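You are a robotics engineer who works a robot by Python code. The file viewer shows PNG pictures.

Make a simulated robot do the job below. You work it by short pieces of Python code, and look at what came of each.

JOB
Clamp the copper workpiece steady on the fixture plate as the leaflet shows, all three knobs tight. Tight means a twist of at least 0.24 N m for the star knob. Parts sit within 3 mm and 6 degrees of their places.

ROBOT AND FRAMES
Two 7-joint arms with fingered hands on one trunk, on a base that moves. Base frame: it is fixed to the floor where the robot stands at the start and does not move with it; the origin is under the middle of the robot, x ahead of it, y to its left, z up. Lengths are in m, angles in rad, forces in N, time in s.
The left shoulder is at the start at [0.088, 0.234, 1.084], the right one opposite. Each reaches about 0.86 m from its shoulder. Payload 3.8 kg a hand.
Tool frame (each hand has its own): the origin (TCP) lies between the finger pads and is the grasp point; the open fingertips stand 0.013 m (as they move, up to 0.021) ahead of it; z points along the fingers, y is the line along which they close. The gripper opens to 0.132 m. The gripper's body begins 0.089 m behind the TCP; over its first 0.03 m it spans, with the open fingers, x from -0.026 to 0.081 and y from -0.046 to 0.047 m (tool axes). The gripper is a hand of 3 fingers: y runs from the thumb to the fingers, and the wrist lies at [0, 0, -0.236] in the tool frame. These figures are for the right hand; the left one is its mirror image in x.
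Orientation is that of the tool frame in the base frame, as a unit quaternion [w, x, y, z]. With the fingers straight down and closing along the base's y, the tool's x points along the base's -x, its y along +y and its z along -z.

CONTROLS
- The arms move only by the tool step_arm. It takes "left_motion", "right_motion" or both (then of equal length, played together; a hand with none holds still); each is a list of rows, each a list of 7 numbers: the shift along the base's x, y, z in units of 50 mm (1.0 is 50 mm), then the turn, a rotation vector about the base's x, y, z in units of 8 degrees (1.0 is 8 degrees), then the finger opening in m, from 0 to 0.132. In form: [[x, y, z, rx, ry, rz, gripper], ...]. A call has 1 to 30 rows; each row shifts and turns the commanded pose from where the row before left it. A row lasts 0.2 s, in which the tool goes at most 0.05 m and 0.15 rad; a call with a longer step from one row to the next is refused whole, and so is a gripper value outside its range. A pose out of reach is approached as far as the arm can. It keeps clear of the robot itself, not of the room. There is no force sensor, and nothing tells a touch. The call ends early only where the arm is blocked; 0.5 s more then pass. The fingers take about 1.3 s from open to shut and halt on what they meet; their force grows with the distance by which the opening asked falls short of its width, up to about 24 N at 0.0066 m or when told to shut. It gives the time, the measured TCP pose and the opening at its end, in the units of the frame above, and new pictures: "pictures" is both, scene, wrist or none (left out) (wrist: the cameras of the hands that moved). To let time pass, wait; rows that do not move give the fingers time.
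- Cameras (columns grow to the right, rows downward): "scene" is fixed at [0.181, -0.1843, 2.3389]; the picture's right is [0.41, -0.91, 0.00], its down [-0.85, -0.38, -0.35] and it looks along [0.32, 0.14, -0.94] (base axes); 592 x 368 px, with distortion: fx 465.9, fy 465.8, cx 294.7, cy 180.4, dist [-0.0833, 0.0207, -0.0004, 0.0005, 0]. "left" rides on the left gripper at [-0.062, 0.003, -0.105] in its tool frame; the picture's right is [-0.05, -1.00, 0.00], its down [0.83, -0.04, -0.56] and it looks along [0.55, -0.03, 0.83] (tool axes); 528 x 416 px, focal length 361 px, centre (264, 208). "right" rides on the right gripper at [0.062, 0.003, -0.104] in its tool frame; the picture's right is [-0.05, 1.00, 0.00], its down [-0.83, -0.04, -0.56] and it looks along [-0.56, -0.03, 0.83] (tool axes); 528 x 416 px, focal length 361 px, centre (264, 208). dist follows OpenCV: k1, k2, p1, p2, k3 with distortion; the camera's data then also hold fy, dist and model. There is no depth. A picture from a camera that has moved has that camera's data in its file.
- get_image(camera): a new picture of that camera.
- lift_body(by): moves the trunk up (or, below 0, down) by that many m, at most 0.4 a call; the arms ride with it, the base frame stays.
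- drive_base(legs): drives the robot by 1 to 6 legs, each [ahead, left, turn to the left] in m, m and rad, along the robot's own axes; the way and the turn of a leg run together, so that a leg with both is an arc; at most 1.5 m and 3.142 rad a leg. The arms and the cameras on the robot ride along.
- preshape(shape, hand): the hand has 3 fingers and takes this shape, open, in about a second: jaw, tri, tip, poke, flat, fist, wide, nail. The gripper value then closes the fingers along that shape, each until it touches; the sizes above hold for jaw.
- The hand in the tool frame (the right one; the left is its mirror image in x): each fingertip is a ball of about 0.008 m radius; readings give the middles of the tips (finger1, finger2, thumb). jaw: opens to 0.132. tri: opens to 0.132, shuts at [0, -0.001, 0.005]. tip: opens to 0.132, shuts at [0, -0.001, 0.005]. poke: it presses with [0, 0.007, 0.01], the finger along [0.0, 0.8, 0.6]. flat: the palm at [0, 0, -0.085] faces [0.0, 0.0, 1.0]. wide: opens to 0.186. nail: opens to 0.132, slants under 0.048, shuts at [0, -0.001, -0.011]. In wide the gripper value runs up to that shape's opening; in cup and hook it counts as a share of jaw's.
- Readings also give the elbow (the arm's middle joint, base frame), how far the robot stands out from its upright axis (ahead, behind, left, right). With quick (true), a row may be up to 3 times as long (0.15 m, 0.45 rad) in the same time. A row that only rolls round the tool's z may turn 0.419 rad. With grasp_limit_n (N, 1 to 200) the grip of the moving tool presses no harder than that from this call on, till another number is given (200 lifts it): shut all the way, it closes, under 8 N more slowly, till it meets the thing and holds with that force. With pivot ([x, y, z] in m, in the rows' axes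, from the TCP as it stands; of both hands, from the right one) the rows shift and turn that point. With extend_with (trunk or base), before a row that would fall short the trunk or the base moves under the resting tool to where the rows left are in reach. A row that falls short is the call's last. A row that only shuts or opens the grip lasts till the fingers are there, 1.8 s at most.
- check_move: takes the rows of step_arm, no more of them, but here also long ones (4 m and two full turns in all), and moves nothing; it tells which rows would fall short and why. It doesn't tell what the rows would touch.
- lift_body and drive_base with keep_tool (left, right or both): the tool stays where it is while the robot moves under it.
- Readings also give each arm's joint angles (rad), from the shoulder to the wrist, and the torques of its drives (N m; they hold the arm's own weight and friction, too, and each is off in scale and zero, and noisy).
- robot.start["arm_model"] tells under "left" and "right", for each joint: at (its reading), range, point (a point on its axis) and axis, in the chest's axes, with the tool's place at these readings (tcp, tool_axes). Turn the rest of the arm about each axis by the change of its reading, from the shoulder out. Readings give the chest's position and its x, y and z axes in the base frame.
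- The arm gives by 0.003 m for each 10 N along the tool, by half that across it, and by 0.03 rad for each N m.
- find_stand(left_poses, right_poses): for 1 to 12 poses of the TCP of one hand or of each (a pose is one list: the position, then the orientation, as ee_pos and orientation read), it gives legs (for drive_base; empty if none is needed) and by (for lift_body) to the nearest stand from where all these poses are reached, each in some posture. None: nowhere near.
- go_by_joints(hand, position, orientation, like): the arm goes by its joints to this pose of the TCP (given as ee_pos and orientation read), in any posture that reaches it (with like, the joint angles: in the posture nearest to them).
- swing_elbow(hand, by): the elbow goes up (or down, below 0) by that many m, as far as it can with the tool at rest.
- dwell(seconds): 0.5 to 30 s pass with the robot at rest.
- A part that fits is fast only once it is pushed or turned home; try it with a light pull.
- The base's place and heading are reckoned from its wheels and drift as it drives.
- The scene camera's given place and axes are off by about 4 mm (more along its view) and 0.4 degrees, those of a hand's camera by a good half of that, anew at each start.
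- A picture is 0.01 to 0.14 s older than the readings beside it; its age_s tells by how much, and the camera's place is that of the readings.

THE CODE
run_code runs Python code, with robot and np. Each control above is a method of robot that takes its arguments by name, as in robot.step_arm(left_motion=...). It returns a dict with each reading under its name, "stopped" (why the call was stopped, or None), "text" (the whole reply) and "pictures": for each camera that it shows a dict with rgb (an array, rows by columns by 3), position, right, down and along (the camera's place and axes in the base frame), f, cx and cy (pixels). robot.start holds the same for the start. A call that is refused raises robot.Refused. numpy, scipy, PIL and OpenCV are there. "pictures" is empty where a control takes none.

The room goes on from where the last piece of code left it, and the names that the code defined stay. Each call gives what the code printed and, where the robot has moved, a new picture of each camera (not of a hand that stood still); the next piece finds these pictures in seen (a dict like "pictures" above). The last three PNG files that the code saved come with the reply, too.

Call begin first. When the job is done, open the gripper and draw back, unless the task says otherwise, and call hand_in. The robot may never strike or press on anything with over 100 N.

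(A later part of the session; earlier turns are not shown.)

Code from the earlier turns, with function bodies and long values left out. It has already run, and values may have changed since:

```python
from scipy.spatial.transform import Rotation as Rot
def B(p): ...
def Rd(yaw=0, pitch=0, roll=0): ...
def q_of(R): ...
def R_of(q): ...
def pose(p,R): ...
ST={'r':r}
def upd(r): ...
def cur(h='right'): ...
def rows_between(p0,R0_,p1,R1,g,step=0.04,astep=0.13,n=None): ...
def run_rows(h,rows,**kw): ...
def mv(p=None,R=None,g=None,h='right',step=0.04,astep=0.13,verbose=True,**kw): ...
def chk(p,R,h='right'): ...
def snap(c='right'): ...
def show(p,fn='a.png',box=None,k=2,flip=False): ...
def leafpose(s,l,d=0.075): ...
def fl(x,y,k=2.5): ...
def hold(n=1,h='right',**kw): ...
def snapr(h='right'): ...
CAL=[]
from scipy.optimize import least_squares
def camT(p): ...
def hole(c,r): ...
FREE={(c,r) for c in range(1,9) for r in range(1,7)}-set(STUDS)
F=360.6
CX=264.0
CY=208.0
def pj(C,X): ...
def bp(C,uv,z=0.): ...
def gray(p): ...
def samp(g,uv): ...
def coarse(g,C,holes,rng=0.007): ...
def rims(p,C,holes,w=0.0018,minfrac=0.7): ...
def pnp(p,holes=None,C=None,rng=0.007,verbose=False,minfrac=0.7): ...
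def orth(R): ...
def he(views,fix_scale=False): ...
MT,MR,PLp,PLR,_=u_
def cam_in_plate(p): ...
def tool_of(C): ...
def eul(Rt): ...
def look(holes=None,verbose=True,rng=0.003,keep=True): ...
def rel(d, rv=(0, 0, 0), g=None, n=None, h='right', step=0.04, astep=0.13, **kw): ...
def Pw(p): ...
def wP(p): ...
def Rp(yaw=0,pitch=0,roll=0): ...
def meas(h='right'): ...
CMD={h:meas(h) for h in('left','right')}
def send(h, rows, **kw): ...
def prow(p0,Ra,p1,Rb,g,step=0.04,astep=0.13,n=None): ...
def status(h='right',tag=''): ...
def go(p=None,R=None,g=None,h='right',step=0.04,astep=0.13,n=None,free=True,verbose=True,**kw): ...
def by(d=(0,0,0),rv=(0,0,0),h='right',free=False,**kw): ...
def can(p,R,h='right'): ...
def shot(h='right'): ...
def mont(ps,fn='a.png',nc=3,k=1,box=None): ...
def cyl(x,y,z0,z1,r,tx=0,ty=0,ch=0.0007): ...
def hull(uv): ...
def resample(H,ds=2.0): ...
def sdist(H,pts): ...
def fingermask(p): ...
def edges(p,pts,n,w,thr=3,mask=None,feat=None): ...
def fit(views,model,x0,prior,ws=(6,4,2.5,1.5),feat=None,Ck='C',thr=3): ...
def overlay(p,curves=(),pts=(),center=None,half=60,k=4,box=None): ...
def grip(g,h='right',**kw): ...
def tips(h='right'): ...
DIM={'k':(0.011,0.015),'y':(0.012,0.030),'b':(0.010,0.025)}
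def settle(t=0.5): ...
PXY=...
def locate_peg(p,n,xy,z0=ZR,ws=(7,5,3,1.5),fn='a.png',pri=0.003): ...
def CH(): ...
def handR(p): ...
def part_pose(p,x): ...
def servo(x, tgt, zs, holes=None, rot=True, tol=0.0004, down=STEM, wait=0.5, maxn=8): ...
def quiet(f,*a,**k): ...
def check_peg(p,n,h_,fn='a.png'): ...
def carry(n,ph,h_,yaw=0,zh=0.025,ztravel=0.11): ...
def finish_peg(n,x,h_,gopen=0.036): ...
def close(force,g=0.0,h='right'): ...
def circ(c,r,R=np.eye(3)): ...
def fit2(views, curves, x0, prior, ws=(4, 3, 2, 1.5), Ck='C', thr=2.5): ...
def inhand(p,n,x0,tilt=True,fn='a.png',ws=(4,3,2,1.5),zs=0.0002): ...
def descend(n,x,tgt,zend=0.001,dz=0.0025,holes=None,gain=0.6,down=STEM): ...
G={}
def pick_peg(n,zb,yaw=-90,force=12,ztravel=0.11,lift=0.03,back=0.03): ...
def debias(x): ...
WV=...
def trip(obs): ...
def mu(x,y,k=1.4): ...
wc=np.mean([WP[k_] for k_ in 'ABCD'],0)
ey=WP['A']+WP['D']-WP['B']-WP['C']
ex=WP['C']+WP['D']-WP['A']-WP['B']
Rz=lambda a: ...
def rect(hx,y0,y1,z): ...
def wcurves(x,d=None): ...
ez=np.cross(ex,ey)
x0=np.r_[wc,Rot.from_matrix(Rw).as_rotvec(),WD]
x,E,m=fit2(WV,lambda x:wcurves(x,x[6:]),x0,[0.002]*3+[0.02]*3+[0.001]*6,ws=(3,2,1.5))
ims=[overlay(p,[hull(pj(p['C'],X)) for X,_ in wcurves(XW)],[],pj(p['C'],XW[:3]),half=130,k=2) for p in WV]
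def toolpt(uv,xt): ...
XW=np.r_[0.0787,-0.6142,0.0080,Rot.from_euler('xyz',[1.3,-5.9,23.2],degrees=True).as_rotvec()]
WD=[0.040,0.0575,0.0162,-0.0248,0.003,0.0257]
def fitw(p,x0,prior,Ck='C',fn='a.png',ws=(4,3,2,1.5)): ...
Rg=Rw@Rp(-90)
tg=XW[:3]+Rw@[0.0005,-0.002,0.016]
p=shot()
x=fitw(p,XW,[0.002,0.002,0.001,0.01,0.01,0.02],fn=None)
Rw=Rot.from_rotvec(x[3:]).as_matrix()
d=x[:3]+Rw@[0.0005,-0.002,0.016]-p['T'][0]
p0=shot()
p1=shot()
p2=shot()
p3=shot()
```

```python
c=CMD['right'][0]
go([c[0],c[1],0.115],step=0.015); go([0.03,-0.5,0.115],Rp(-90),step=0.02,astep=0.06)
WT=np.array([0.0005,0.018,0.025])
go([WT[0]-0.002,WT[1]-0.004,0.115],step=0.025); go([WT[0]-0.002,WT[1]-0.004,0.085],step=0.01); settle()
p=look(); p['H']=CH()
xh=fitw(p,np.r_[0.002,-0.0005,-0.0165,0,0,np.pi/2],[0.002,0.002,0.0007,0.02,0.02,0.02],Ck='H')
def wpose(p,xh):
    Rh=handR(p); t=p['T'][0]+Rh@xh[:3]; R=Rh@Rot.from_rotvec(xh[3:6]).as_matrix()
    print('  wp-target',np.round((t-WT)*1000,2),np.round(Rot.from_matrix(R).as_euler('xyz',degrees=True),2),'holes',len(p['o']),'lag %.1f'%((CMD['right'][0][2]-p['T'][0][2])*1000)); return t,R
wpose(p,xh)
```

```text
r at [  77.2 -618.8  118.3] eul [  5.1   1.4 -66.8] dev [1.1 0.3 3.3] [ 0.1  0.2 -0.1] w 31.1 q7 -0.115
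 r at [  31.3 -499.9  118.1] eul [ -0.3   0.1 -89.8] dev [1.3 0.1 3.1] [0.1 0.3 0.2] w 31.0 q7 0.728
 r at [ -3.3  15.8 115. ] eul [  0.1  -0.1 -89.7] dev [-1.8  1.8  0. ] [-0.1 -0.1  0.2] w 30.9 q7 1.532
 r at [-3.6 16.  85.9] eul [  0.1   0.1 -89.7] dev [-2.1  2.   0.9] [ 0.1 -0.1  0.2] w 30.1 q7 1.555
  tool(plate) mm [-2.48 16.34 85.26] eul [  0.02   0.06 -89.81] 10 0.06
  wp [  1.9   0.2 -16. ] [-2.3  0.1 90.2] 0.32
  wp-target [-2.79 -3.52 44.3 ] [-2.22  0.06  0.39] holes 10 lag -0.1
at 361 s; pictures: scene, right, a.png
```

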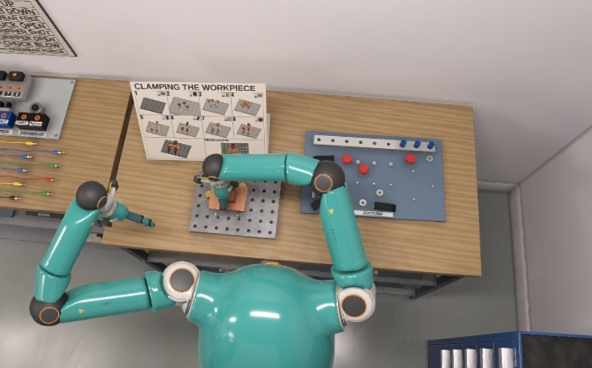

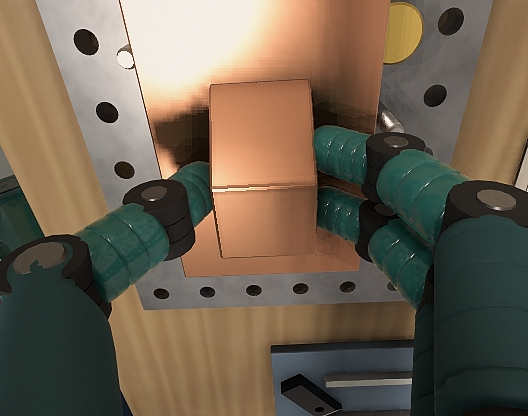

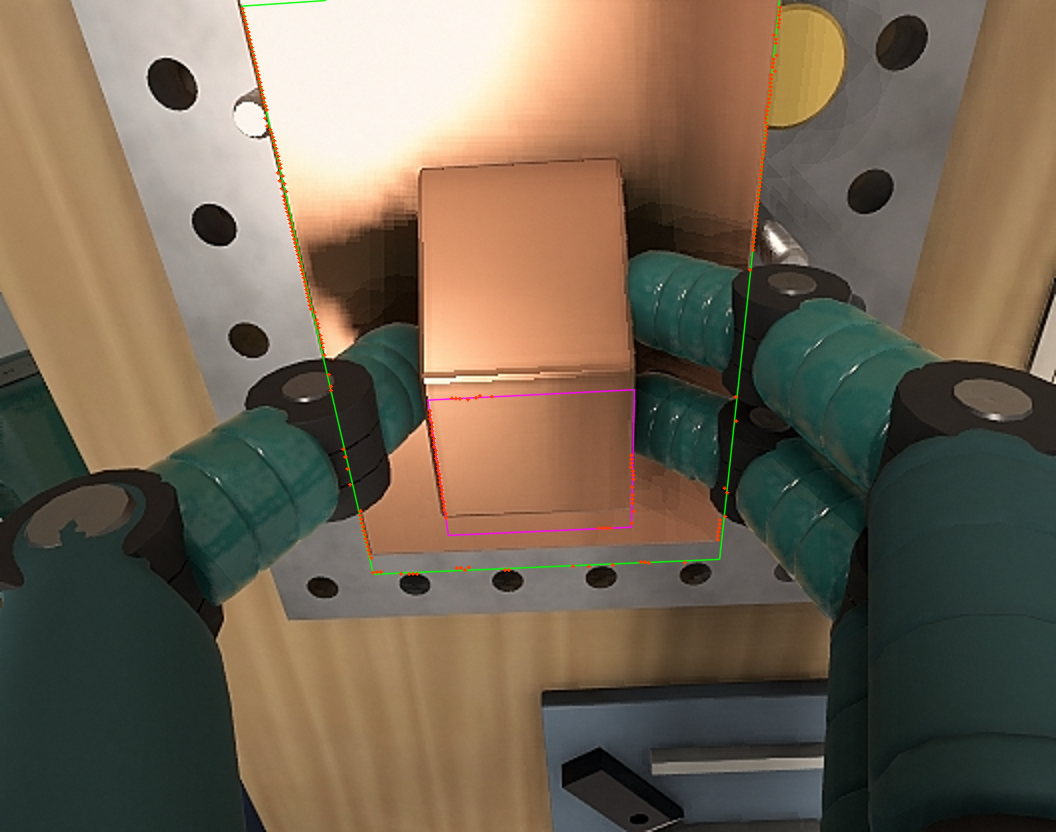

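```python
xh=fitw(p,np.r_[-0.002,0.0,-0.0165,0,0,np.pi/2],[0.002,0.002,0.0007,0.02,0.02,0.02],Ck='H')
wpose(p,xh)
```

```text
wp [ -2.1   0.  -16.7] [-1.1  0.1 89.9] 0.28
  wp-target [-2.94  0.46 43.52] [-1.08  0.1   0.11] holes 10 lag -0.1
at 361 s; pictures: a.png
```

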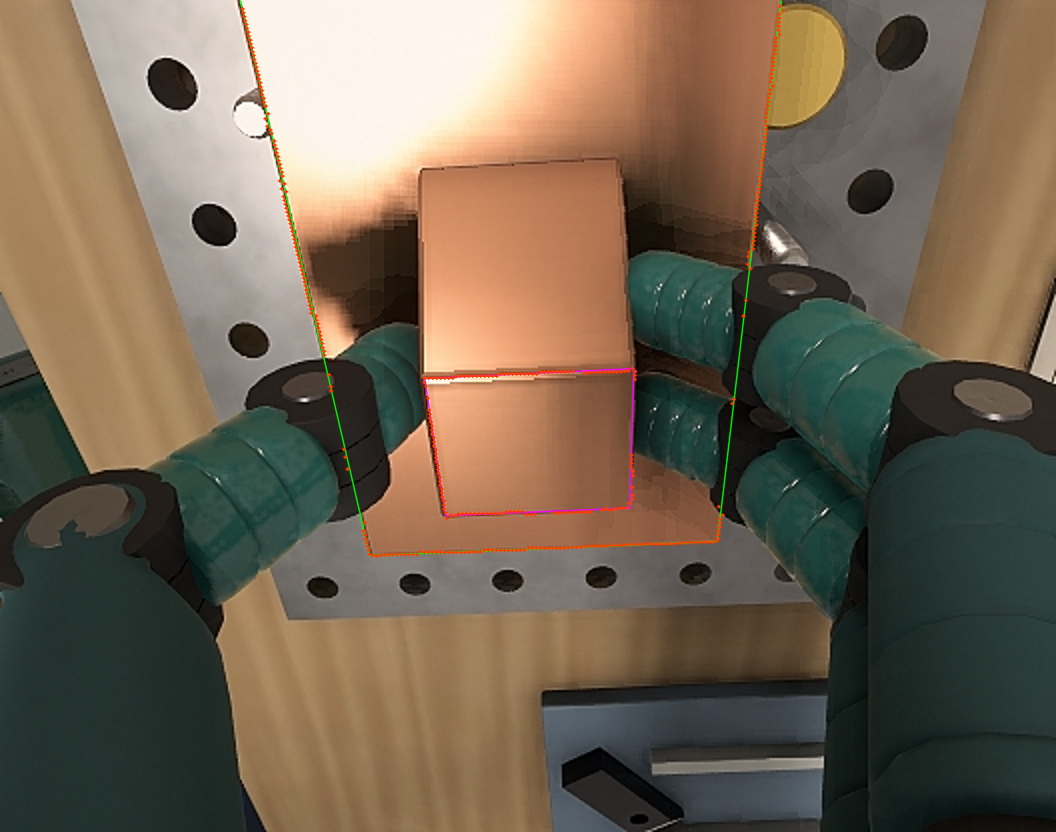

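```python
def wmove(off,fix=True):
    global p
    t,R=quiet(wpose,p,xh); rv=Rot.from_matrix(R.T).as_rotvec()*(1 if fix else 0)
    tp=p['T'][0]; t2=tp+Rot.from_rotvec(rv).as_matrix()@(t-tp)
    by(WT+np.array(off)/1000-t2,np.degrees(rv),step=0.006,verbose=False); settle()
    p=look(verbose=False); return wpose(p,xh)
wmove([-3.2,-3.2,22]); wmove([-3.2,-3.2,10],False); wmove([-2,-2,2.5],False)
p['H']=CH(); x2=fitw(p,xh,[0.002,0.002,0.0007,0.02,0.02,0.02],Ck='H')
```

```text
wp-target [-2.37 -5.11 22.92] [-0.32  0.25 -0.22] holes 9 lag -1.0
  wp-target [-2.46 -3.22  8.93] [-0.33  0.3  -0.24] holes 14 lag 0.1
  wp-target [-2.18 -2.24  1.95] [-0.33  0.28 -0.22] holes 15 lag 0.6
  wp [ -1.9   0.  -17.1] [-1.2 -0.3 90.1] 0.24
at 366 s; pictures: scene, right, a.png
```

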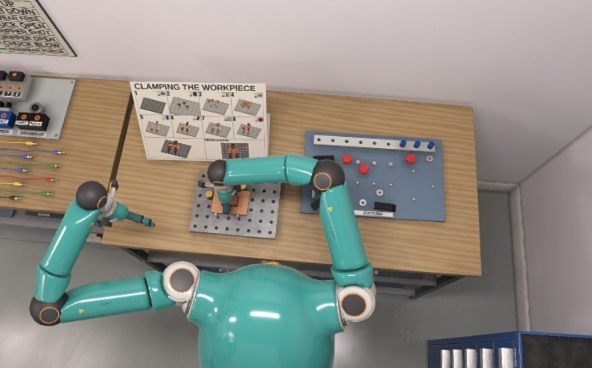

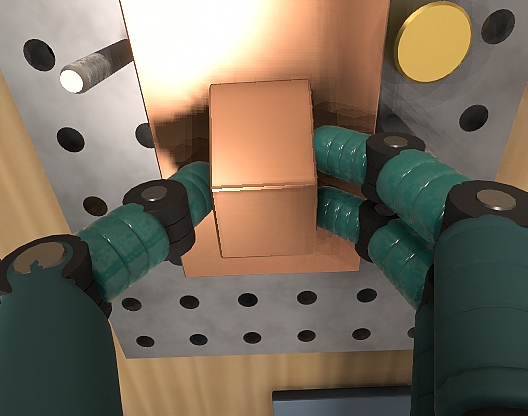

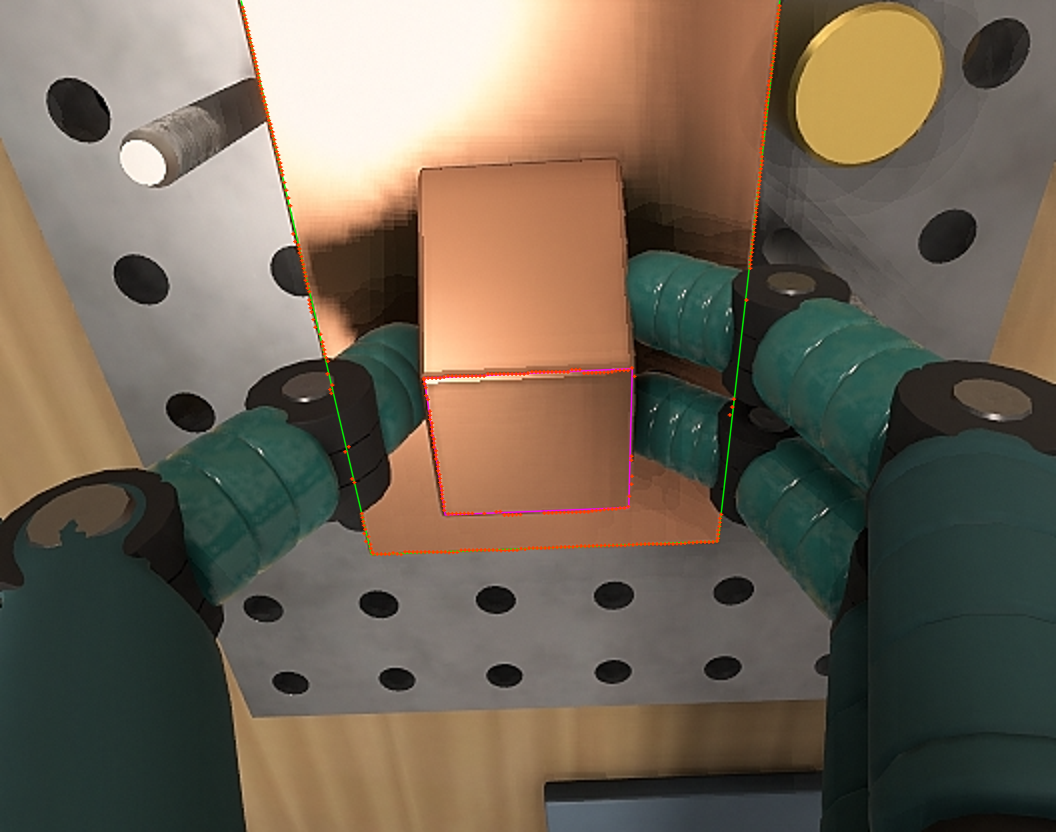

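```python
xh=(xh+x2)/2
wmove([0.2,0.2,0.8],False); 
wmove([0.3,0.3,-0.5],False)
p['H']=CH(); x2=fitw(p,xh,[0.002,0.002,0.0007,0.02,0.02,0.02],Ck='H'); wpose(p,x2); print(ST['r']['right_joint torques'])
```

```text
wp-target [-0.64  0.52  2.  ] [-0.33  0.08 -0.12] holes 15 lag -0.6
  wp-target [-0.11  0.69  0.03] [-0.34  0.07 -0.11] holes 16 lag -1.1
  wp [ -1.9   0.  -17.1] [-1.1 -0.2 90.2] 0.25
  wp-target [-0.14  0.63 -0.15] [-0.32 -0.08  0.04] holes 16 lag -1.1
[18.11, 12.41, 10.06, -3.35, 0.0, 0.03, -0.07]
at 368 s; pictures: scene, right, a.png
```

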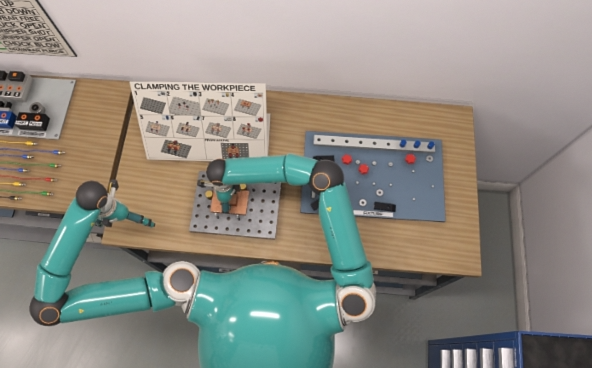

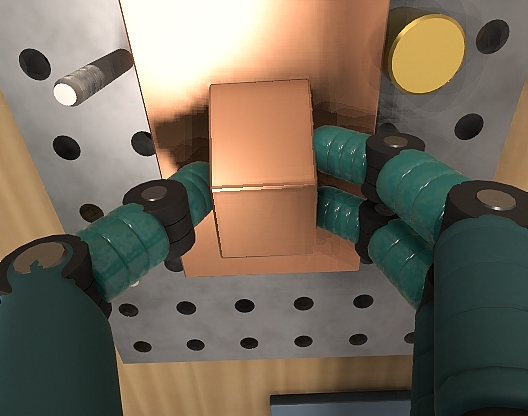

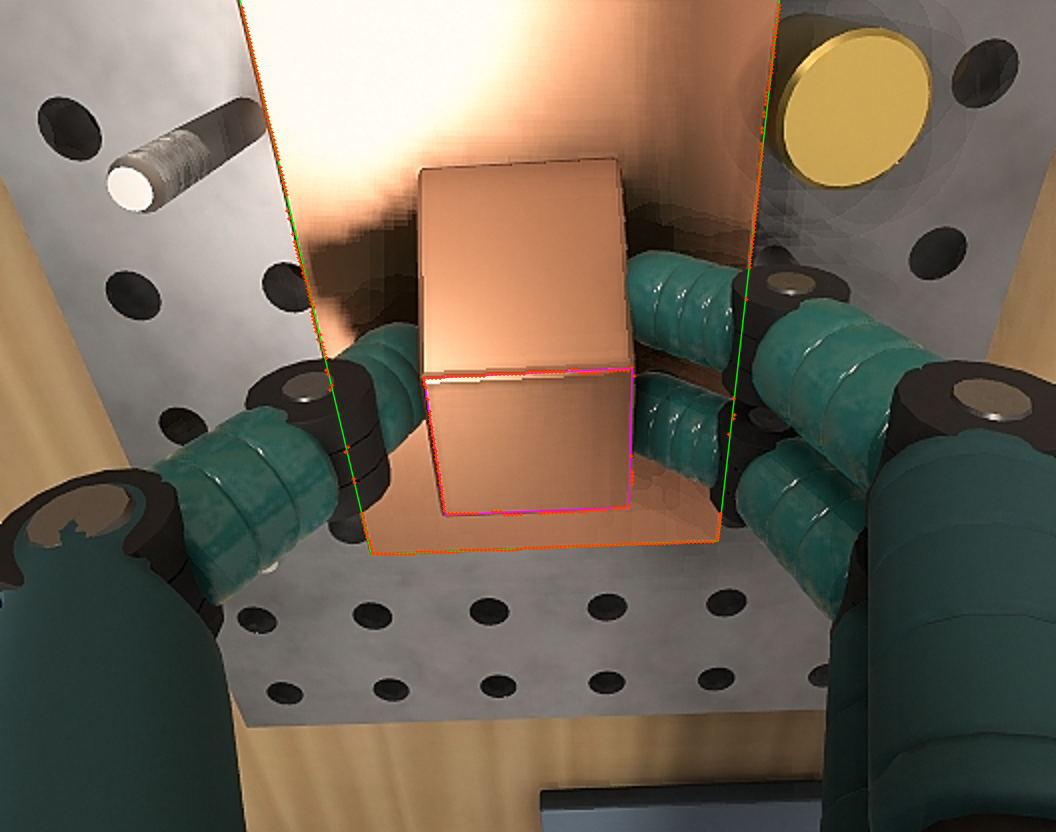

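```python
by([0.0009,0,-0.0013]); settle(); p=look(); wpose(p,xh)
grip(0.040); hold(2); status()
by([0,0,0.03],step=0.008); go([0.0,0.018,0.10],g=0.132,step=0.02); settle(1.2)
p=look(); xw=fitw(p,np.r_[WT,0,0,0],[0.002,0.002,0.001,0.02,0.02,0.02]); WV2=[p]
go([-0.02,0.018,0.11],Rp(0,-10)); settle(); p=look(); WV2.append(p); xw=fitw(p,xw,[0.002,0.002,0.001,0.02,0.02,0.02],fn='b.png')
```

```text
r at [ 0.6 17.3 42.1] eul [ -0.2   0.9 -90. ] dev [-1.   1.4  2.6] [-0.2  0.3  0. ] w 29.2 q7 1.58
  tool(plate) mm [ 1.12 16.59 41.22] eul [ -0.21   0.83 -90.13] 16 0.07
  wp-target [ 0.6   0.83 -0.69] [-0.32  0.12 -0.13] holes 16 lag -1.7
 r at [ 2.4 16.  40. ] eul [ -0.1   0.9 -90.2] dev [0.7 0.1 0.5] [-0.2  0.2 -0.2] w 38.5 q7 1.578
 r at [ 2.6 13.9 71.6] eul [ -0.1   0.9 -90.2] dev [ 1.  -2.   2.1] [-0.2  0.2 -0.2] w 38.5 q7 1.55
 r at [  0.7  16.1 101. ] eul [ -0.    0.8 -90. ] dev [ 0.7 -1.9  1. ] [-0.3  0.1  0. ] w 114.4 q7 1.536
  tool(plate) mm [  1.2   17.02 100.71] eul [ -0.11   0.86 -90.14] 23 0.06
  wp [ 0.7 18.6 23.8] [-0.5 -0.6  0.1] 0.24
 r at [-20.   17.9 111.3] eul [-0.  10.2  0. ] dev [-0.  -0.1  1.3] [-0.   0.2  0. ] w 131.6 q7 0.009
  tool(plate) mm [-20.11  17.84 111.25] eul [-0.04 10.18 -0.07] 25 0.05
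  wp [ 0.5 18.1 24.3] [-0.1 -0.5  0. ] 0.2
at 378 s; pictures: scene, right, a.png, b.png
```

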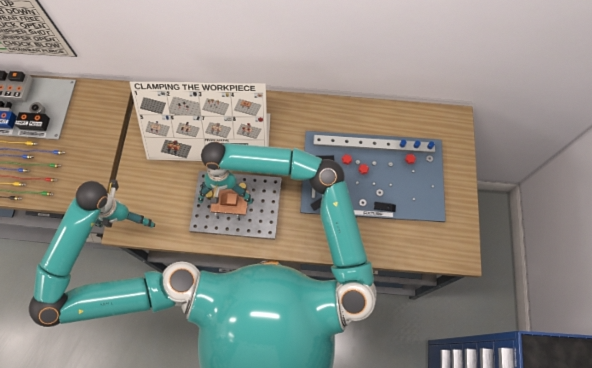

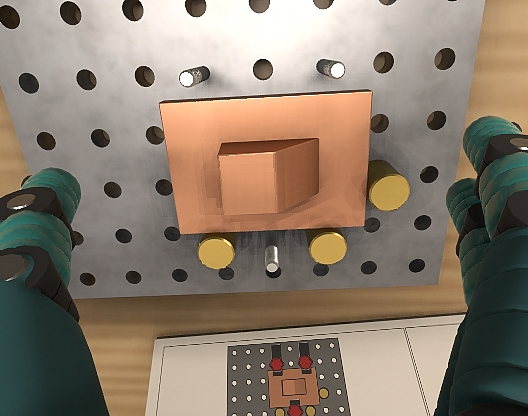

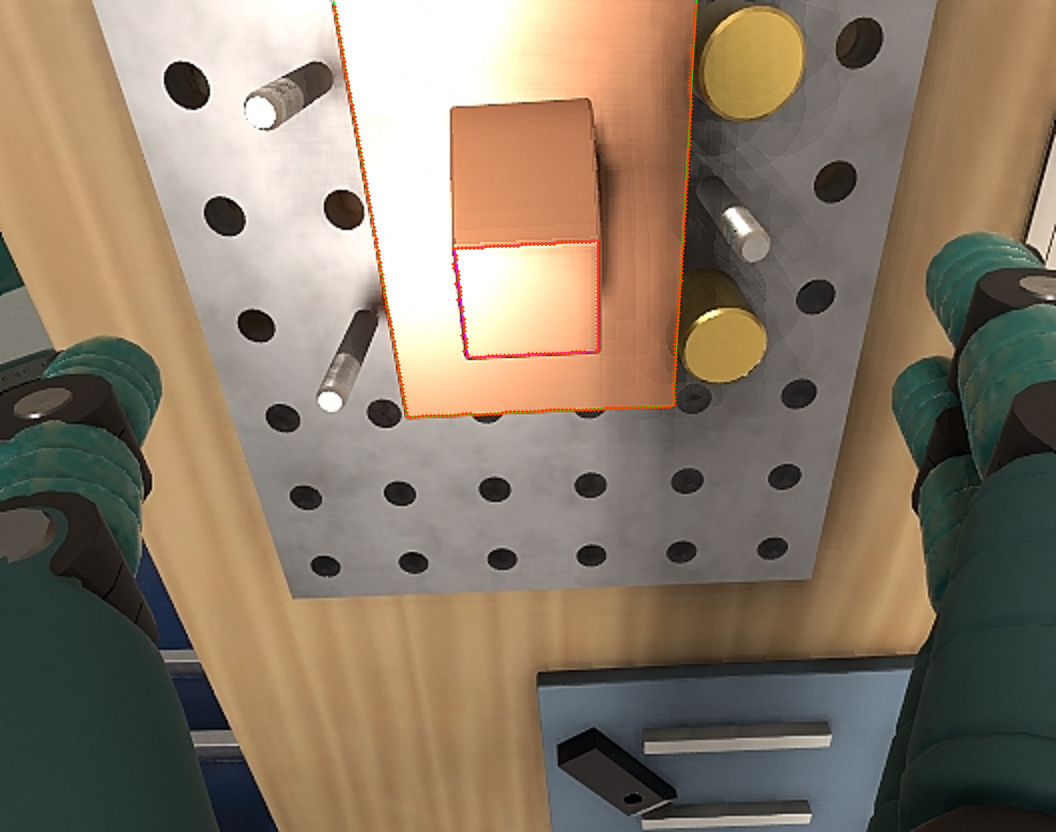

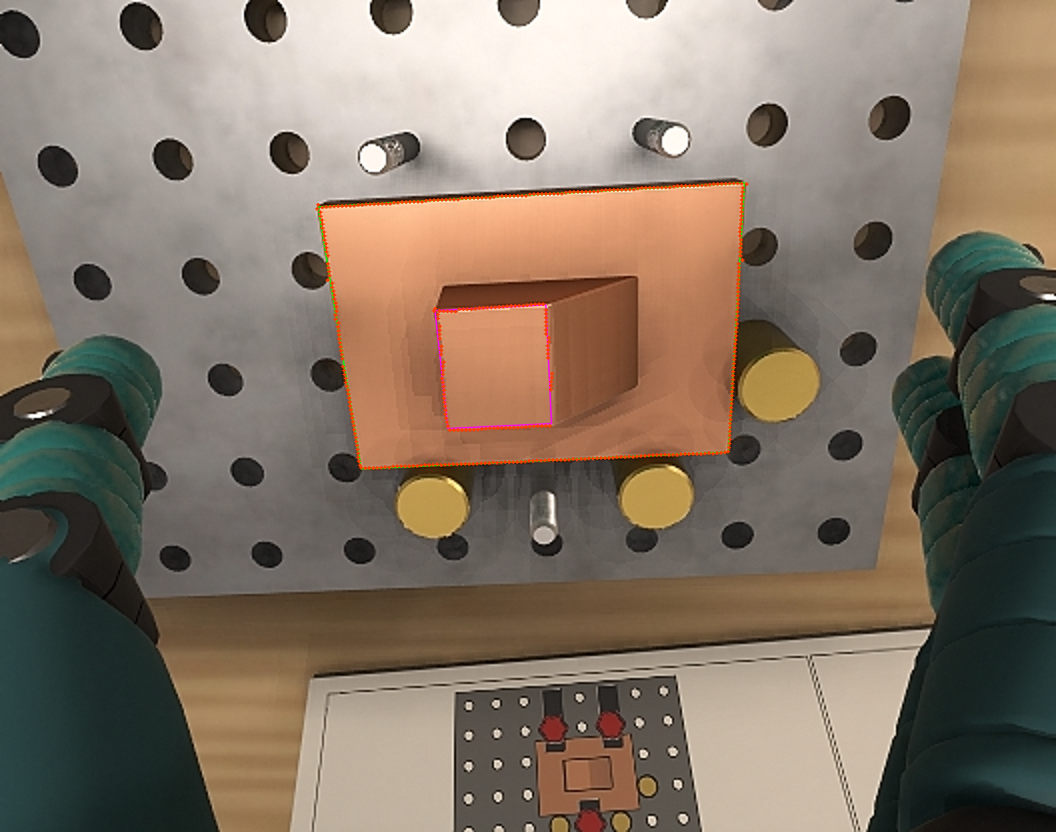

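```python
print(len(CAL))
u_,x_,sd,res=he(CAL,False); print(np.round(x_*1000,2),np.round(sd*1000,2),res.std(0))
u_,x_,sd,res=he(CAL,True); print(np.round(x_*1000,2),np.round(sd*1000,2))
print(wP(u_[2])*1000,(u_[0]-MT)*1000)
FREE-={(c,r) for c in (3,4,5) for r in (3,4)}
for n in ('b1','b2','b3'):
    can(np.r_[PXY[n]-[0.002,0],0.055],Rp(-90)); can(np.r_[PXY[n]-[0.002,0],0.07],Rp(-90))
```

```text
110
[ 0.48  0.04 -1.66 -2.24  0.54  1.15 -3.53 -2.22  4.8  -8.59 -0.36] [0.17 0.16 0.91 0.14 0.71 1.07 0.1  0.1  0.87 1.28 1.4 ] [0.6577 0.6329 0.6259 0.4507 0.5923 0.5988 0.6616 0.6339 0.6505 0.4714 0.4549 0.4514]
[ 0.51  0.05 -1.72 -2.24  0.54  1.15 -3.53 -2.22  4.81 -8.59  0.  ] [ 0.1   0.16  0.87  0.14  0.71  1.07  0.1   0.1   0.87  1.28 50.  ]
[-0.2775 -0.0428  0.854 ] [ 0.3031 -0.2947 -0.756 ]
every row is in reach
every row is in reach
every row is in reach
every row is in reach
every row is in reach
every row is in reach
at 378 s; pictures: scene
```

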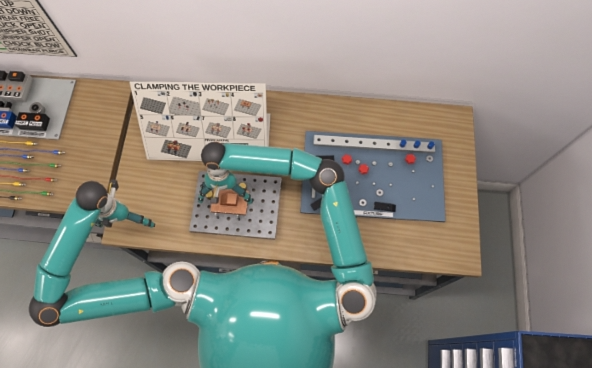

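```python
_old={h:(Pw(CMD[h][0]),PLR@CMD[h][1]) for h in CMD}
MT,MR,PLp,PLR,_=u_
for h in CMD: CMD[h]=(wP(_old[h][0]),PLR.T@_old[h][1])
def pnp(p,holes=None,C=None,rng=0.007,verbose=False,minfrac=0.7):
    holes=sorted(FREE if holes is None else holes)
    if C is None: C=cam_in_plate(p)
    C0=C
    if rng: C=coarse(gray(p),C,holes,rng)
    if np.linalg.norm(C[0]-C0[0])>0.0025: C=C0
    for w in (0.0028,0.002,0.0015):
        o=rims(p,C,holes,w,minfrac)
        if len(o)<2: return None,o,9
        X=np.array([hole(*a[0]) for a in o]); U=np.array([a[1] for a in o])
        def mk(x): return (C[0]+x[:3],Rot.from_rotvec(x[3:]).as_matrix()@C[1])
        def f(x):
            Cx=mk(x)
            return np.r_[(pj(Cx,X)-U).ravel(),0.07*(Cx[0]-C0[0])/0.0007,0.07*Rot.from_matrix(Cx[1]@C0[1].T).as_rotvec()/0.0012]
        s=least_squares(f,np.zeros(6),loss='soft_l1',f_scale=0.2,x_scale=[1e-3]*3+[1e-2]*3)
        C=mk(s.x)
    rms=np.sqrt(np.mean(s.fun[:-6]**2))
    return C,o,rms
NCAL=len(CAL)
ph=pick_peg('b1',0.020,force=12,ztravel=0.10,back=0.05); print(ph)
if ph is not None: x=debias(carry('b',ph,(4,1),yaw=0))
```

```text
r at [ 255.9 -544.7   56. ] eul [ -0.   -0.2 -90. ] dev [ 0.2 -0.5  3.5] [-0.2  0.  -0. ] w 41.3 q7 0.197
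b1 at [ 257.4 -544.6    9.8] med 0.15 93 base in tool [ 0.3  1.1 47.8]
b1 at [ 257.6 -544.6    9.8] med 0.16 109 base in tool [-1.5  1.2 23.7]
b1 at [ 256.6 -544.8    9.8] med 0.16 112 base in tool [-0.5  2.2 20.8]
  in hand [  0.35   2.22 -19.91   9.29] tilt [ 1.  -1.3] med 0.14 [49, 36]
  closed w 0.0105 [[12.3, 12.9, 5.0], [-13.0, 14.0, 5.1], [-0.5, -13.1, 3.7]]
[ 0.0002  0.0027 -0.0199]
 r at [89.  16.6 45.6] eul [ 0.1  0.1 -0.1] dev [1.8 1.8 0.7] [ 0.1  0.1 -0.1] w 10.2 q7 -0.197
  tool(plate) mm [89.2  15.92 45.96] eul [ 0.21  0.03 -0.14] 8 0.04
  in hand [ -0.31   3.29 -19.91   9.35] tilt [1.5 1.2] med 0.24 [26, 18]
  tilt [0.4495 2.4834]
at 402 s; pictures: scene, right, c.png, a.png
```

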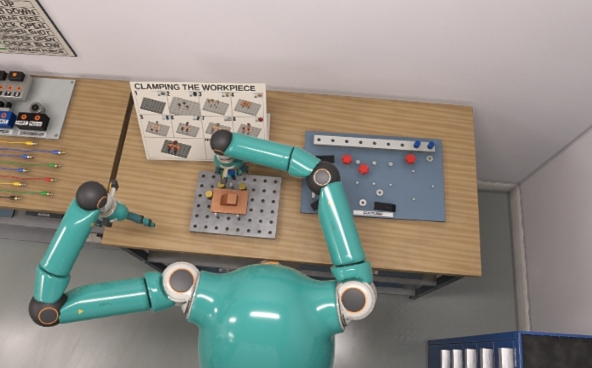

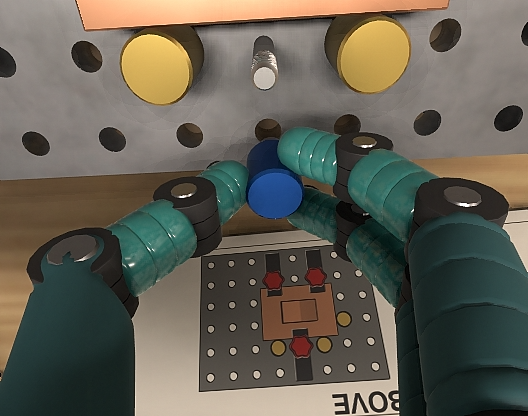

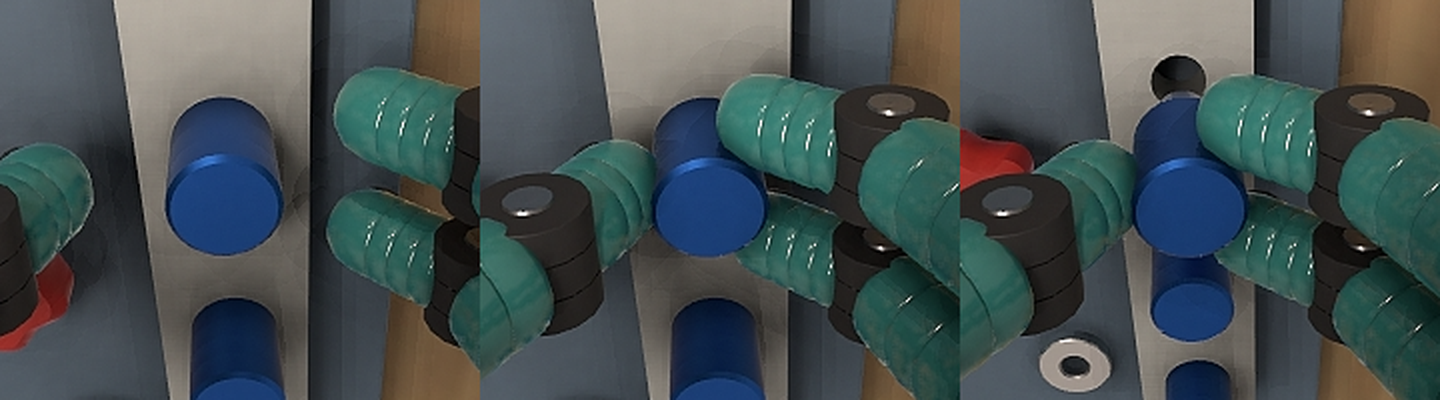

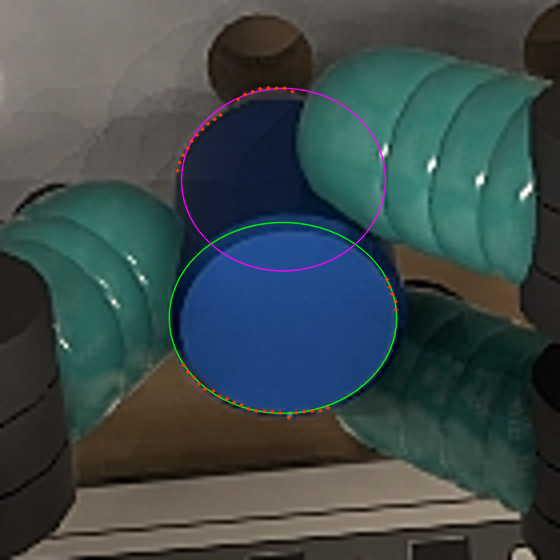

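```python
inhand_y=inhand
def bluef(p):
    im=p['rgb'].astype(float); return 100*(im[...,2]-im[...,1])/(im[...,2]+im[...,1]+20)
def inhand(p,n,x0,tilt=True,fn='a.png',ws=(4,3,2,1.5),zs=0.0002):
    if n[0]!='b': return inhand_y(p,n,x0,tilt,fn,ws,zs)
    r_,h_=DIM['b']; p['H']=CH()
    M=lambda x:cyl(x[0],x[1],x[2],x[2]+h_,x[3],x[4],x[5])
    xi=[x0[0],x0[1],x0[2],r_,0,0] if len(x0)==3 else list(x0)
    x,E,m=fit([p],M,xi,[0.003,0.003,zs,0.0001,0.04,0.02],ws=ws,Ck='H',feat=bluef,thr=2)
    H=hull(pj(p['H'],M(x))); p['ov']=overlay(p,[H],E,H.mean(0),half=70,k=4)
    if fn: show(p['ov'],fn,k=1)
    print('  in hand',np.round(x[:4]*1000,2),'tilt',np.round(np.degrees(x[4:]),1),'med',round(m,2),len(E[0]))
    return x
G['x0']=inhand(G['p0'],'b',G['x0'][:3],fn='b.png'); p=look(); x=debias(inhand(p,'b',ph))
```

```text
in hand [  0.21   2.13 -19.93   9.69] tilt [-0.1 -0.8] med 0.14 110
  tool(plate) mm [89.2  15.93 45.96] eul [ 0.2   0.03 -0.14] 8 0.04
  in hand [  0.48   2.6  -19.93   9.67] tilt [-1.2  0.6] med 0.08 45
  tilt [-1.0173  1.4599]
at 402 s; pictures: b.png, a.png
```

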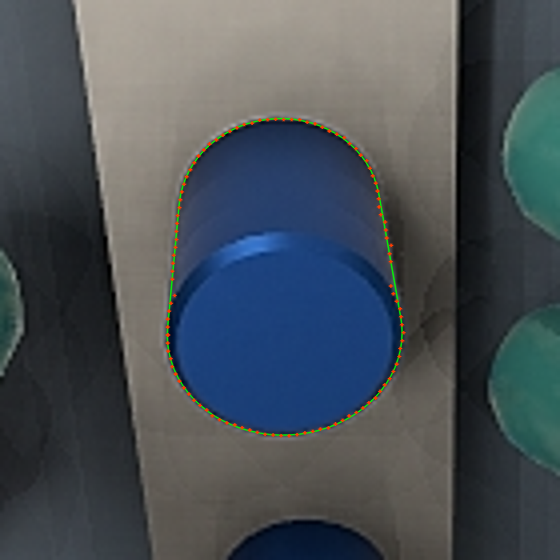

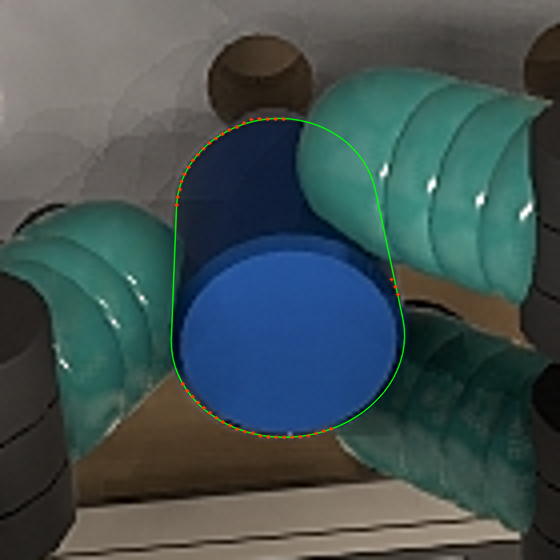

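```python
def finish_peg(n,x,h_,gopen=0.036,zs=(0.022,0.017)):
    p=servo(x,hole(*h_),zs,tol=0.0005)
    if p['C'] is None: return False
    ok,log=descend(n,x,hole(*h_),dz=0.003)
    if not ok:
        mont([l['ov'] for l in log if 'ov' in l],nc=3,k=0.8); return False
    by([0,0,-0.0015],verbose=False); settle()
    grip(gopen); hold(2)
    by([0,0,0.045],step=0.01,verbose=False)
    c,Rc=CMD['right']; yaw=np.round(eul(Rc)[2]/90)*90
    go([c[0],c[1],0.09],Rp(yaw),g=0.06,step=0.02,verbose=False); settle(0.8)
    FREE.discard(h_)
    p=look(); check_peg(p,n,h_,'b.png'); return True
x[5]=np.radians(0.8)
ok=finish_peg('b',x,(4,1),gopen=0.030)
if ok:
    ph=pick_peg('b2',0.020,force=12,ztravel=0.09,back=0.05); print(ph)
    if ph is not None: x=debias(carry('b',ph,(3,6),yaw=0))
```

```text
base z 26.0 tip err [2.03 0.96] lean [0.8 0.8] holes 8 cmd-z -0.9
  base z 22.1 tip err [ 0.16 -1.21] lean [-0.2  0.2] holes 6 cmd-z -1.0
  base z 16.9 tip err [ 0.03 -0.17] lean [-0.1  0.2] holes 6 cmd-z -0.9
  base z 13.9 err [ 0.09 -1.23] lag -0.4 shift [ 0.  -0.1 -0. ] [-0.1  0. ] 6 0.0102
  base z 10.8 err [-0.07 -0.79] lag -0.3 shift [-0.3  0.4  0. ] [1.2 1.2] 6 0.0102
  base z 7.1 err [-0.12  0.12] lag 0.3 shift [ 0. -0. -0.] [-0.1  0.1] 5 0.0102
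  base z 3.3 err [-0.19  0.42] lag 1.1 shift [ 0.2 -0.3 -0. ] [-0.6 -0.5] 5 0.0101
  base z 1.9 err [-0.19  0.36] lag 0.2 shift [ 0.2 -0.2 -0. ] [-0.3 -0.3] 5 0.0101
  base z 0.9 err [-1.02  0.26] lag 0.1 shift [ 0.2 -0.  -0. ] [-0.  -0.3] 5 0.0101
  tool(plate) mm [85.09 15.79 90.46] eul [-0.11 -0.24 -0.14] 11 0.03
 seat b (4, 1) [-0.97 -0.22 -0.04  9.48] 0.24
 r at [ 257.8 -591.    51.7] eul [  0.2  -0.  -89.9] dev [ 1.4  1.3 -0.8] [-0.  -0.2  0.1] w 40.9 q7 0.037
b2 at [ 258.4 -593.1    9.8] med 0.11 96 base in tool [-0.8 -1.  43.6]
b2 at [ 258.6 -592.2    9.8] med 0.15 110 base in tool [ 0.   3.  24.4]
b2 at [ 258.2 -592.6    9.8] med 0.21 110 base in tool [-0.2  2.1 20.6]
  in hand [  0.41   2.05 -20.72   9.75] tilt [-0.3 -0.6] med 0.14 110
  closed w 0.0113 [[11.3, 13.0, 5.0], [-11.1, 15.1, 4.7], [0.1, -12.6, 3.6]]
[ 0.0001  0.0026 -0.0207]
 r at [-86.   48.3  44.4] eul [0.3 0.2 0. ] dev [ 1.6 -1.5 -1.3] [0.3 0.2 0. ] w 11.9 q7 0.316
  tool(plate) mm [-86.79  48.68  44.36] eul [ 0.29  0.14 -0.02] 8 0.04
  in hand [  1.26   3.54 -20.71   9.96] tilt [ 0. -0.] med 0.19 48
  tilt [0.2854 0.6074]
at 438 s; pictures: scene, right, b.png, c.png, a.png
```

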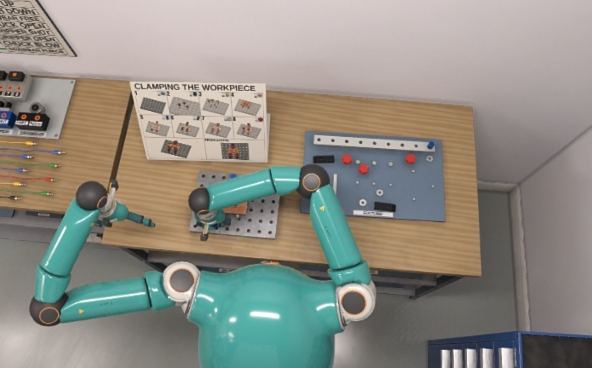

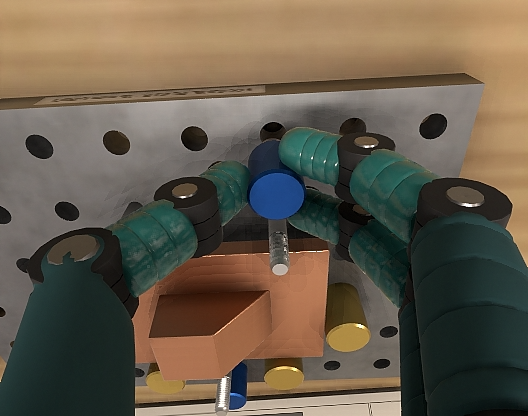

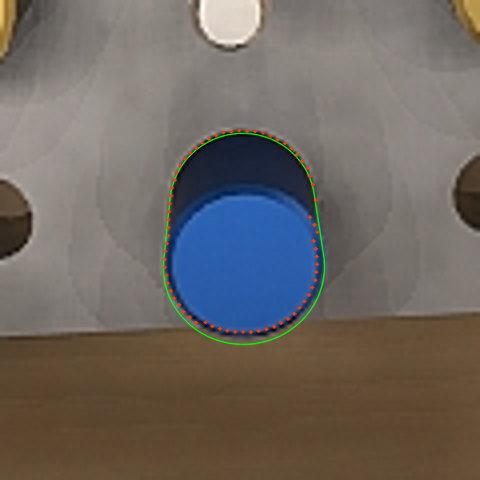

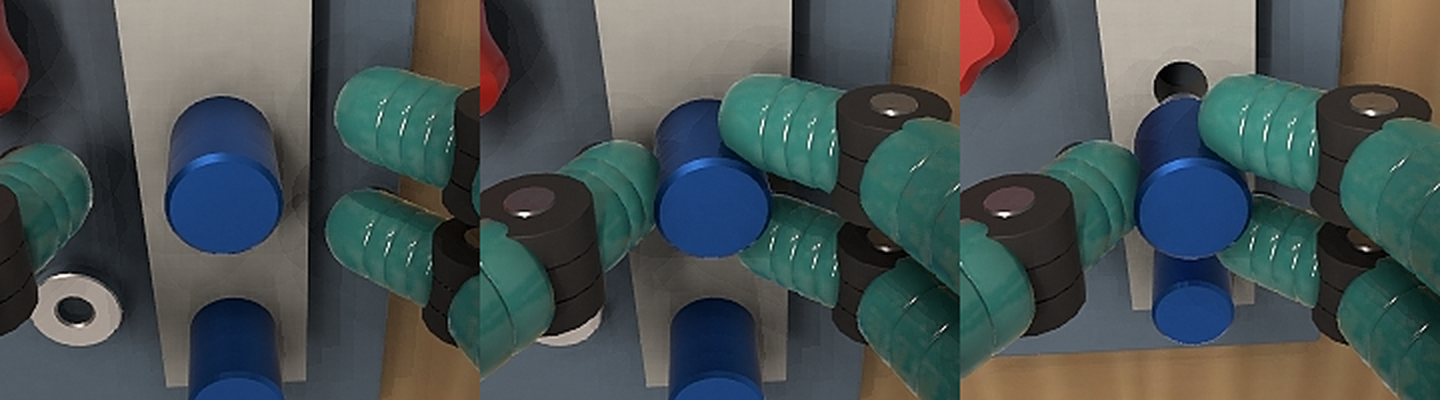

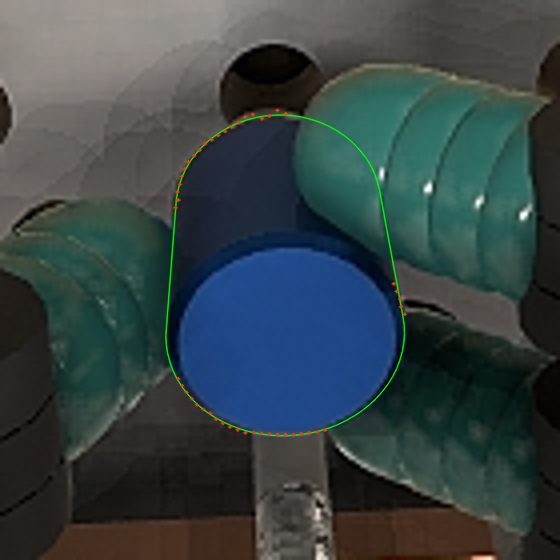

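```python
x[0]-=0.0002; x[2]+=0.0004
ok=finish_peg('b',x,(3,6),gopen=0.032)
if ok:
    ph=pick_peg('b3',0.020,force=12,ztravel=0.085,back=0.06); print(ph)
    if ph is not None:
        by([-0.05,0.03,0.01],step=0.02)
        x=debias(carry('b',ph,(5,6),yaw=0))
```

```text
base z 24.1 tip err [ 1.59 -0.08] lean [ 0.7 -0.6] holes 8 cmd-z 1.1
  base z 22.2 tip err [-0.21 -0.13] lean [-0.3  0.3] holes 8 cmd-z 0.9
  base z 17.1 tip err [ 0.04 -0.09] lean [-0.3  0.3] holes 8 cmd-z 0.7
  base z 15.1 err [-0.05 -0.03] lag -0.5 shift [-0.  -0.1 -0. ] [-0.2  0.2] 9 0.0119
  base z 12.3 err [-0.11 -0.54] lag -0.8 shift [-0.1  0.  -0. ] [-0.1  0.6] 9 0.0119
  base z 8.7 err [-0.44  0.21] lag -0.2 shift [-0.1  0.1 -0. ] [-0.   0.5] 9 0.0119
  base z 5.5 err [-0.42  0.23] lag -0.0 shift [-0.   0.1 -0. ] [-0.1  0.5] 6 0.0119
  base z 3.4 err [-0.39  0.25] lag -0.9 shift [ 0.1 -0.  -0. ] [-0.7  0.2] 6 0.0119
  base z 0.8 err [0.36 0.72] lag -0.7 shift [-0.1 -0.3  0. ] [-1.3  0.9] 6 0.0118
  tool(plate) mm [-89.06  50.12  91.45] eul [-0.15 -0.41  0.01] 18 0.06
 seat b (3, 6) [-0.53  0.14 -0.03  9.4 ] 0.25
 r at [ 257.1 -638.3   54.7] eul [ -0.1   0.1 -89.9] dev [-0.   2.1  2.2] [0.1 0.1 0.1] w 42.1 q7 -0.154
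b3 at [ 258.9 -640.4    9.9] med 0.19 91 base in tool [-2.2  1.  47. ]
b3 at [ 258.8 -640.6    9.7] med 0.37 107 base in tool [-0.3  2.9 23.8]
b3 at [ 258.9 -640.     9.7] med 0.37 106 base in tool [ 1.6  1.7 20. ]
  in hand [ -1.49   1.72 -19.57   9.68] tilt [-0.2 -0.9] med 0.13 109
  closed w 0.0125 [[11.4, 15.7, 5.0], [-11.6, 11.0, 5.0], [0.0, -13.3, 3.0]]
[-0.0008  0.0022 -0.0196]
 r at [ 207.1 -613.    69.1] eul [  0.1  -0.2 -90. ] dev [ 0.4 -0.7  3. ] [-0.2 -0.1 -0. ] w 11.8 q7 0.127
 r at [-87.4 -19.9  43.9] eul [-0.1  0.   0. ] dev [-0.7 -0.1 -0.7] [-0.1  0.   0. ] w 10.9 q7 0.38
  tool(plate) mm [-86.67 -19.66  44.03] eul [-0.08  0.05  0.  ] 11 0.05
  in hand [ -2.15   3.21 -19.57   9.79] tilt [ 0.7 -0.2] med 0.14 55
  tilt [0.8494 0.6662]
at 474 s; pictures: scene, right, b.png, c.png, a.png
```

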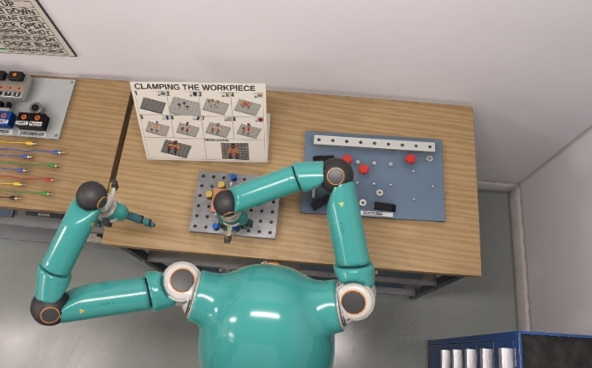

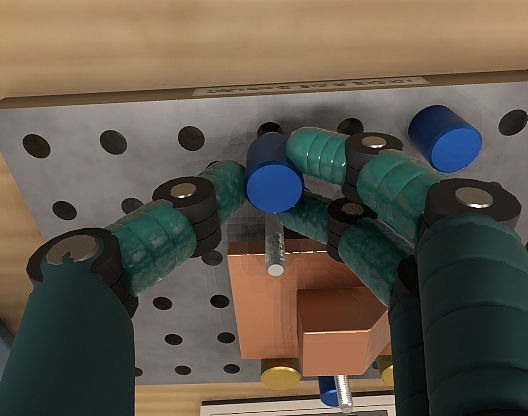

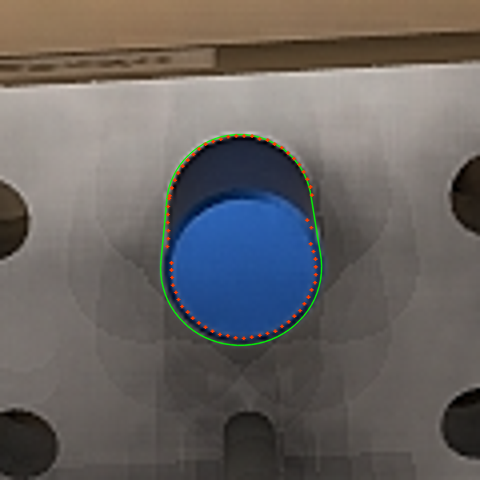

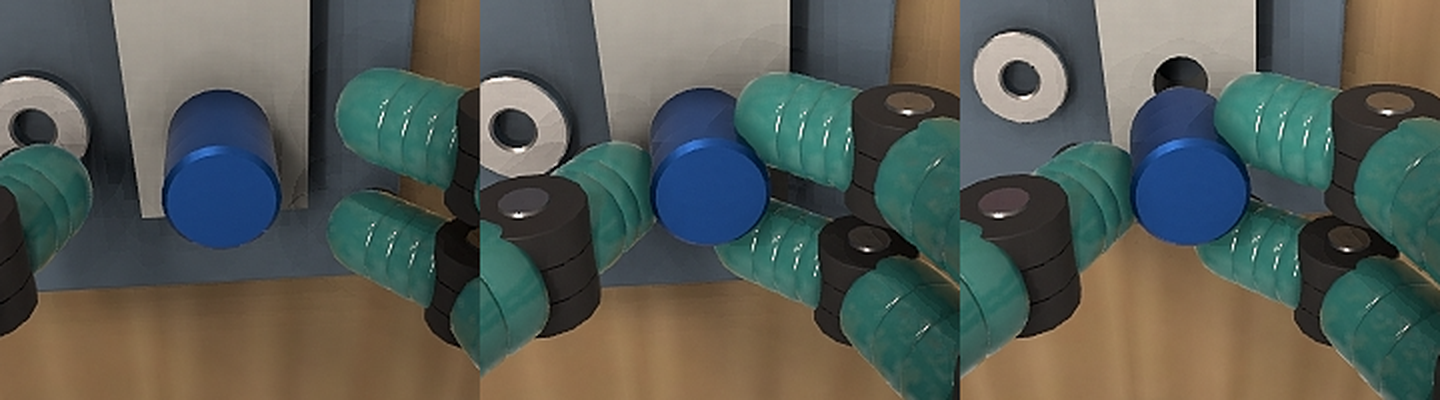

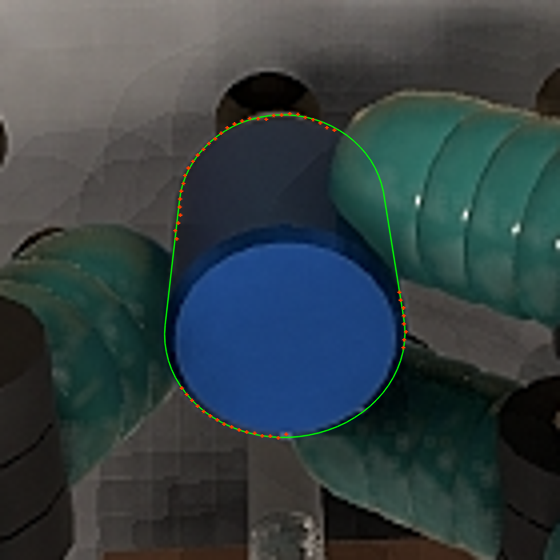

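```python
ok=finish_peg('b',x,(5,6),gopen=0.032)
if ok:
    SV=[]
    go([-0.02,-0.25,0.12],Rp(0),g=0.132)
    for t,o in [([0.02,-0.27,0.085],(0,0,0)),([0.04,-0.25,0.085],(-80,0,0)),([0.16,-0.27,0.085],(0,0,0)),([0.19,-0.24,0.085],(-90,0,0)),([0.04,-0.45,0.085],(-90,0,0)),([0.01,-0.48,0.085],(0,0,0))]:
        if can(t,Rp(*o)):
            go(t,Rp(*o),verbose=False); settle(0.8); SV.append(shot())
    mont(SV,nc=3,k=1)
```

```text
base z 24.5 tip err [-1.46  1.15] lean [ 0.7 -0.8] holes 11 cmd-z 0.4
  base z 22.4 tip err [-0.08  0.92] lean [ 0.2 -0.3] holes 11 cmd-z 0.0
  base z 16.8 tip err [-0.91  0.87] lean [ 0.2 -0.3] holes 11 cmd-z 0.3
  base z 18.8 tip err [-0.72 -1.16] lean [ 0.2 -0.4] holes 11 cmd-z 0.3
  base z 17.6 tip err [ 0.17 -0.02] lean [ 0.2 -0.3] holes 11 cmd-z -0.3
  base z 13.8 err [ 0.35 -1.1 ] lag 0.6 shift [ 0.1 -0.1 -0. ] [-0.4 -0.2] 11 0.0128
  base z 11.8 err [ 0.21 -0.01] lag -0.4 shift [ 0.1 -0.   0. ] [ 0.5 -0.2] 11 0.0129
  base z 8.1 err [ 0.21 -0.38] lag 0.4 shift [-0.1  0.5  0. ] [2.4 1. ] 10 0.0129
  base z 5.8 err [0.25 0.5 ] lag -0.4 shift [-0.3  0.   0. ] [1.1 1.5] 10 0.0129
  base z 2.1 err [0.23 0.62] lag 0.3 shift [-0.1 -0.3  0. ] [0.3 1.1] 10 0.0129
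  base z 2.1 err [ 0.21 -0.1 ] lag -0.9 shift [-0.1  0.2  0. ] [1.6 0.9] 9 0.0129
  base z 0.8 err [0.23 0.14] lag -0.7 shift [-0.  0.  0.] [1.2 0.6] 10 0.0129
  tool(plate) mm [-83.48 -19.33  90.04] eul [ 0.25  0.06 -0.02] 19 0.06
 seat b (5, 6) [-0.57 -0.34 -0.03  9.42] 0.25
 r at [ -22.3 -248.8  117.8] eul [0.4 0.1 0. ] dev [-2.3  1.2 -2.2] [0.4 0.1 0. ] w 132.0 q7 -0.003
every row is in reach
every row is in reach
every row is in reach
every row is in reach
every row is in reach
every row is in reach
at 513 s; pictures: scene, right, b.png, a.png
```

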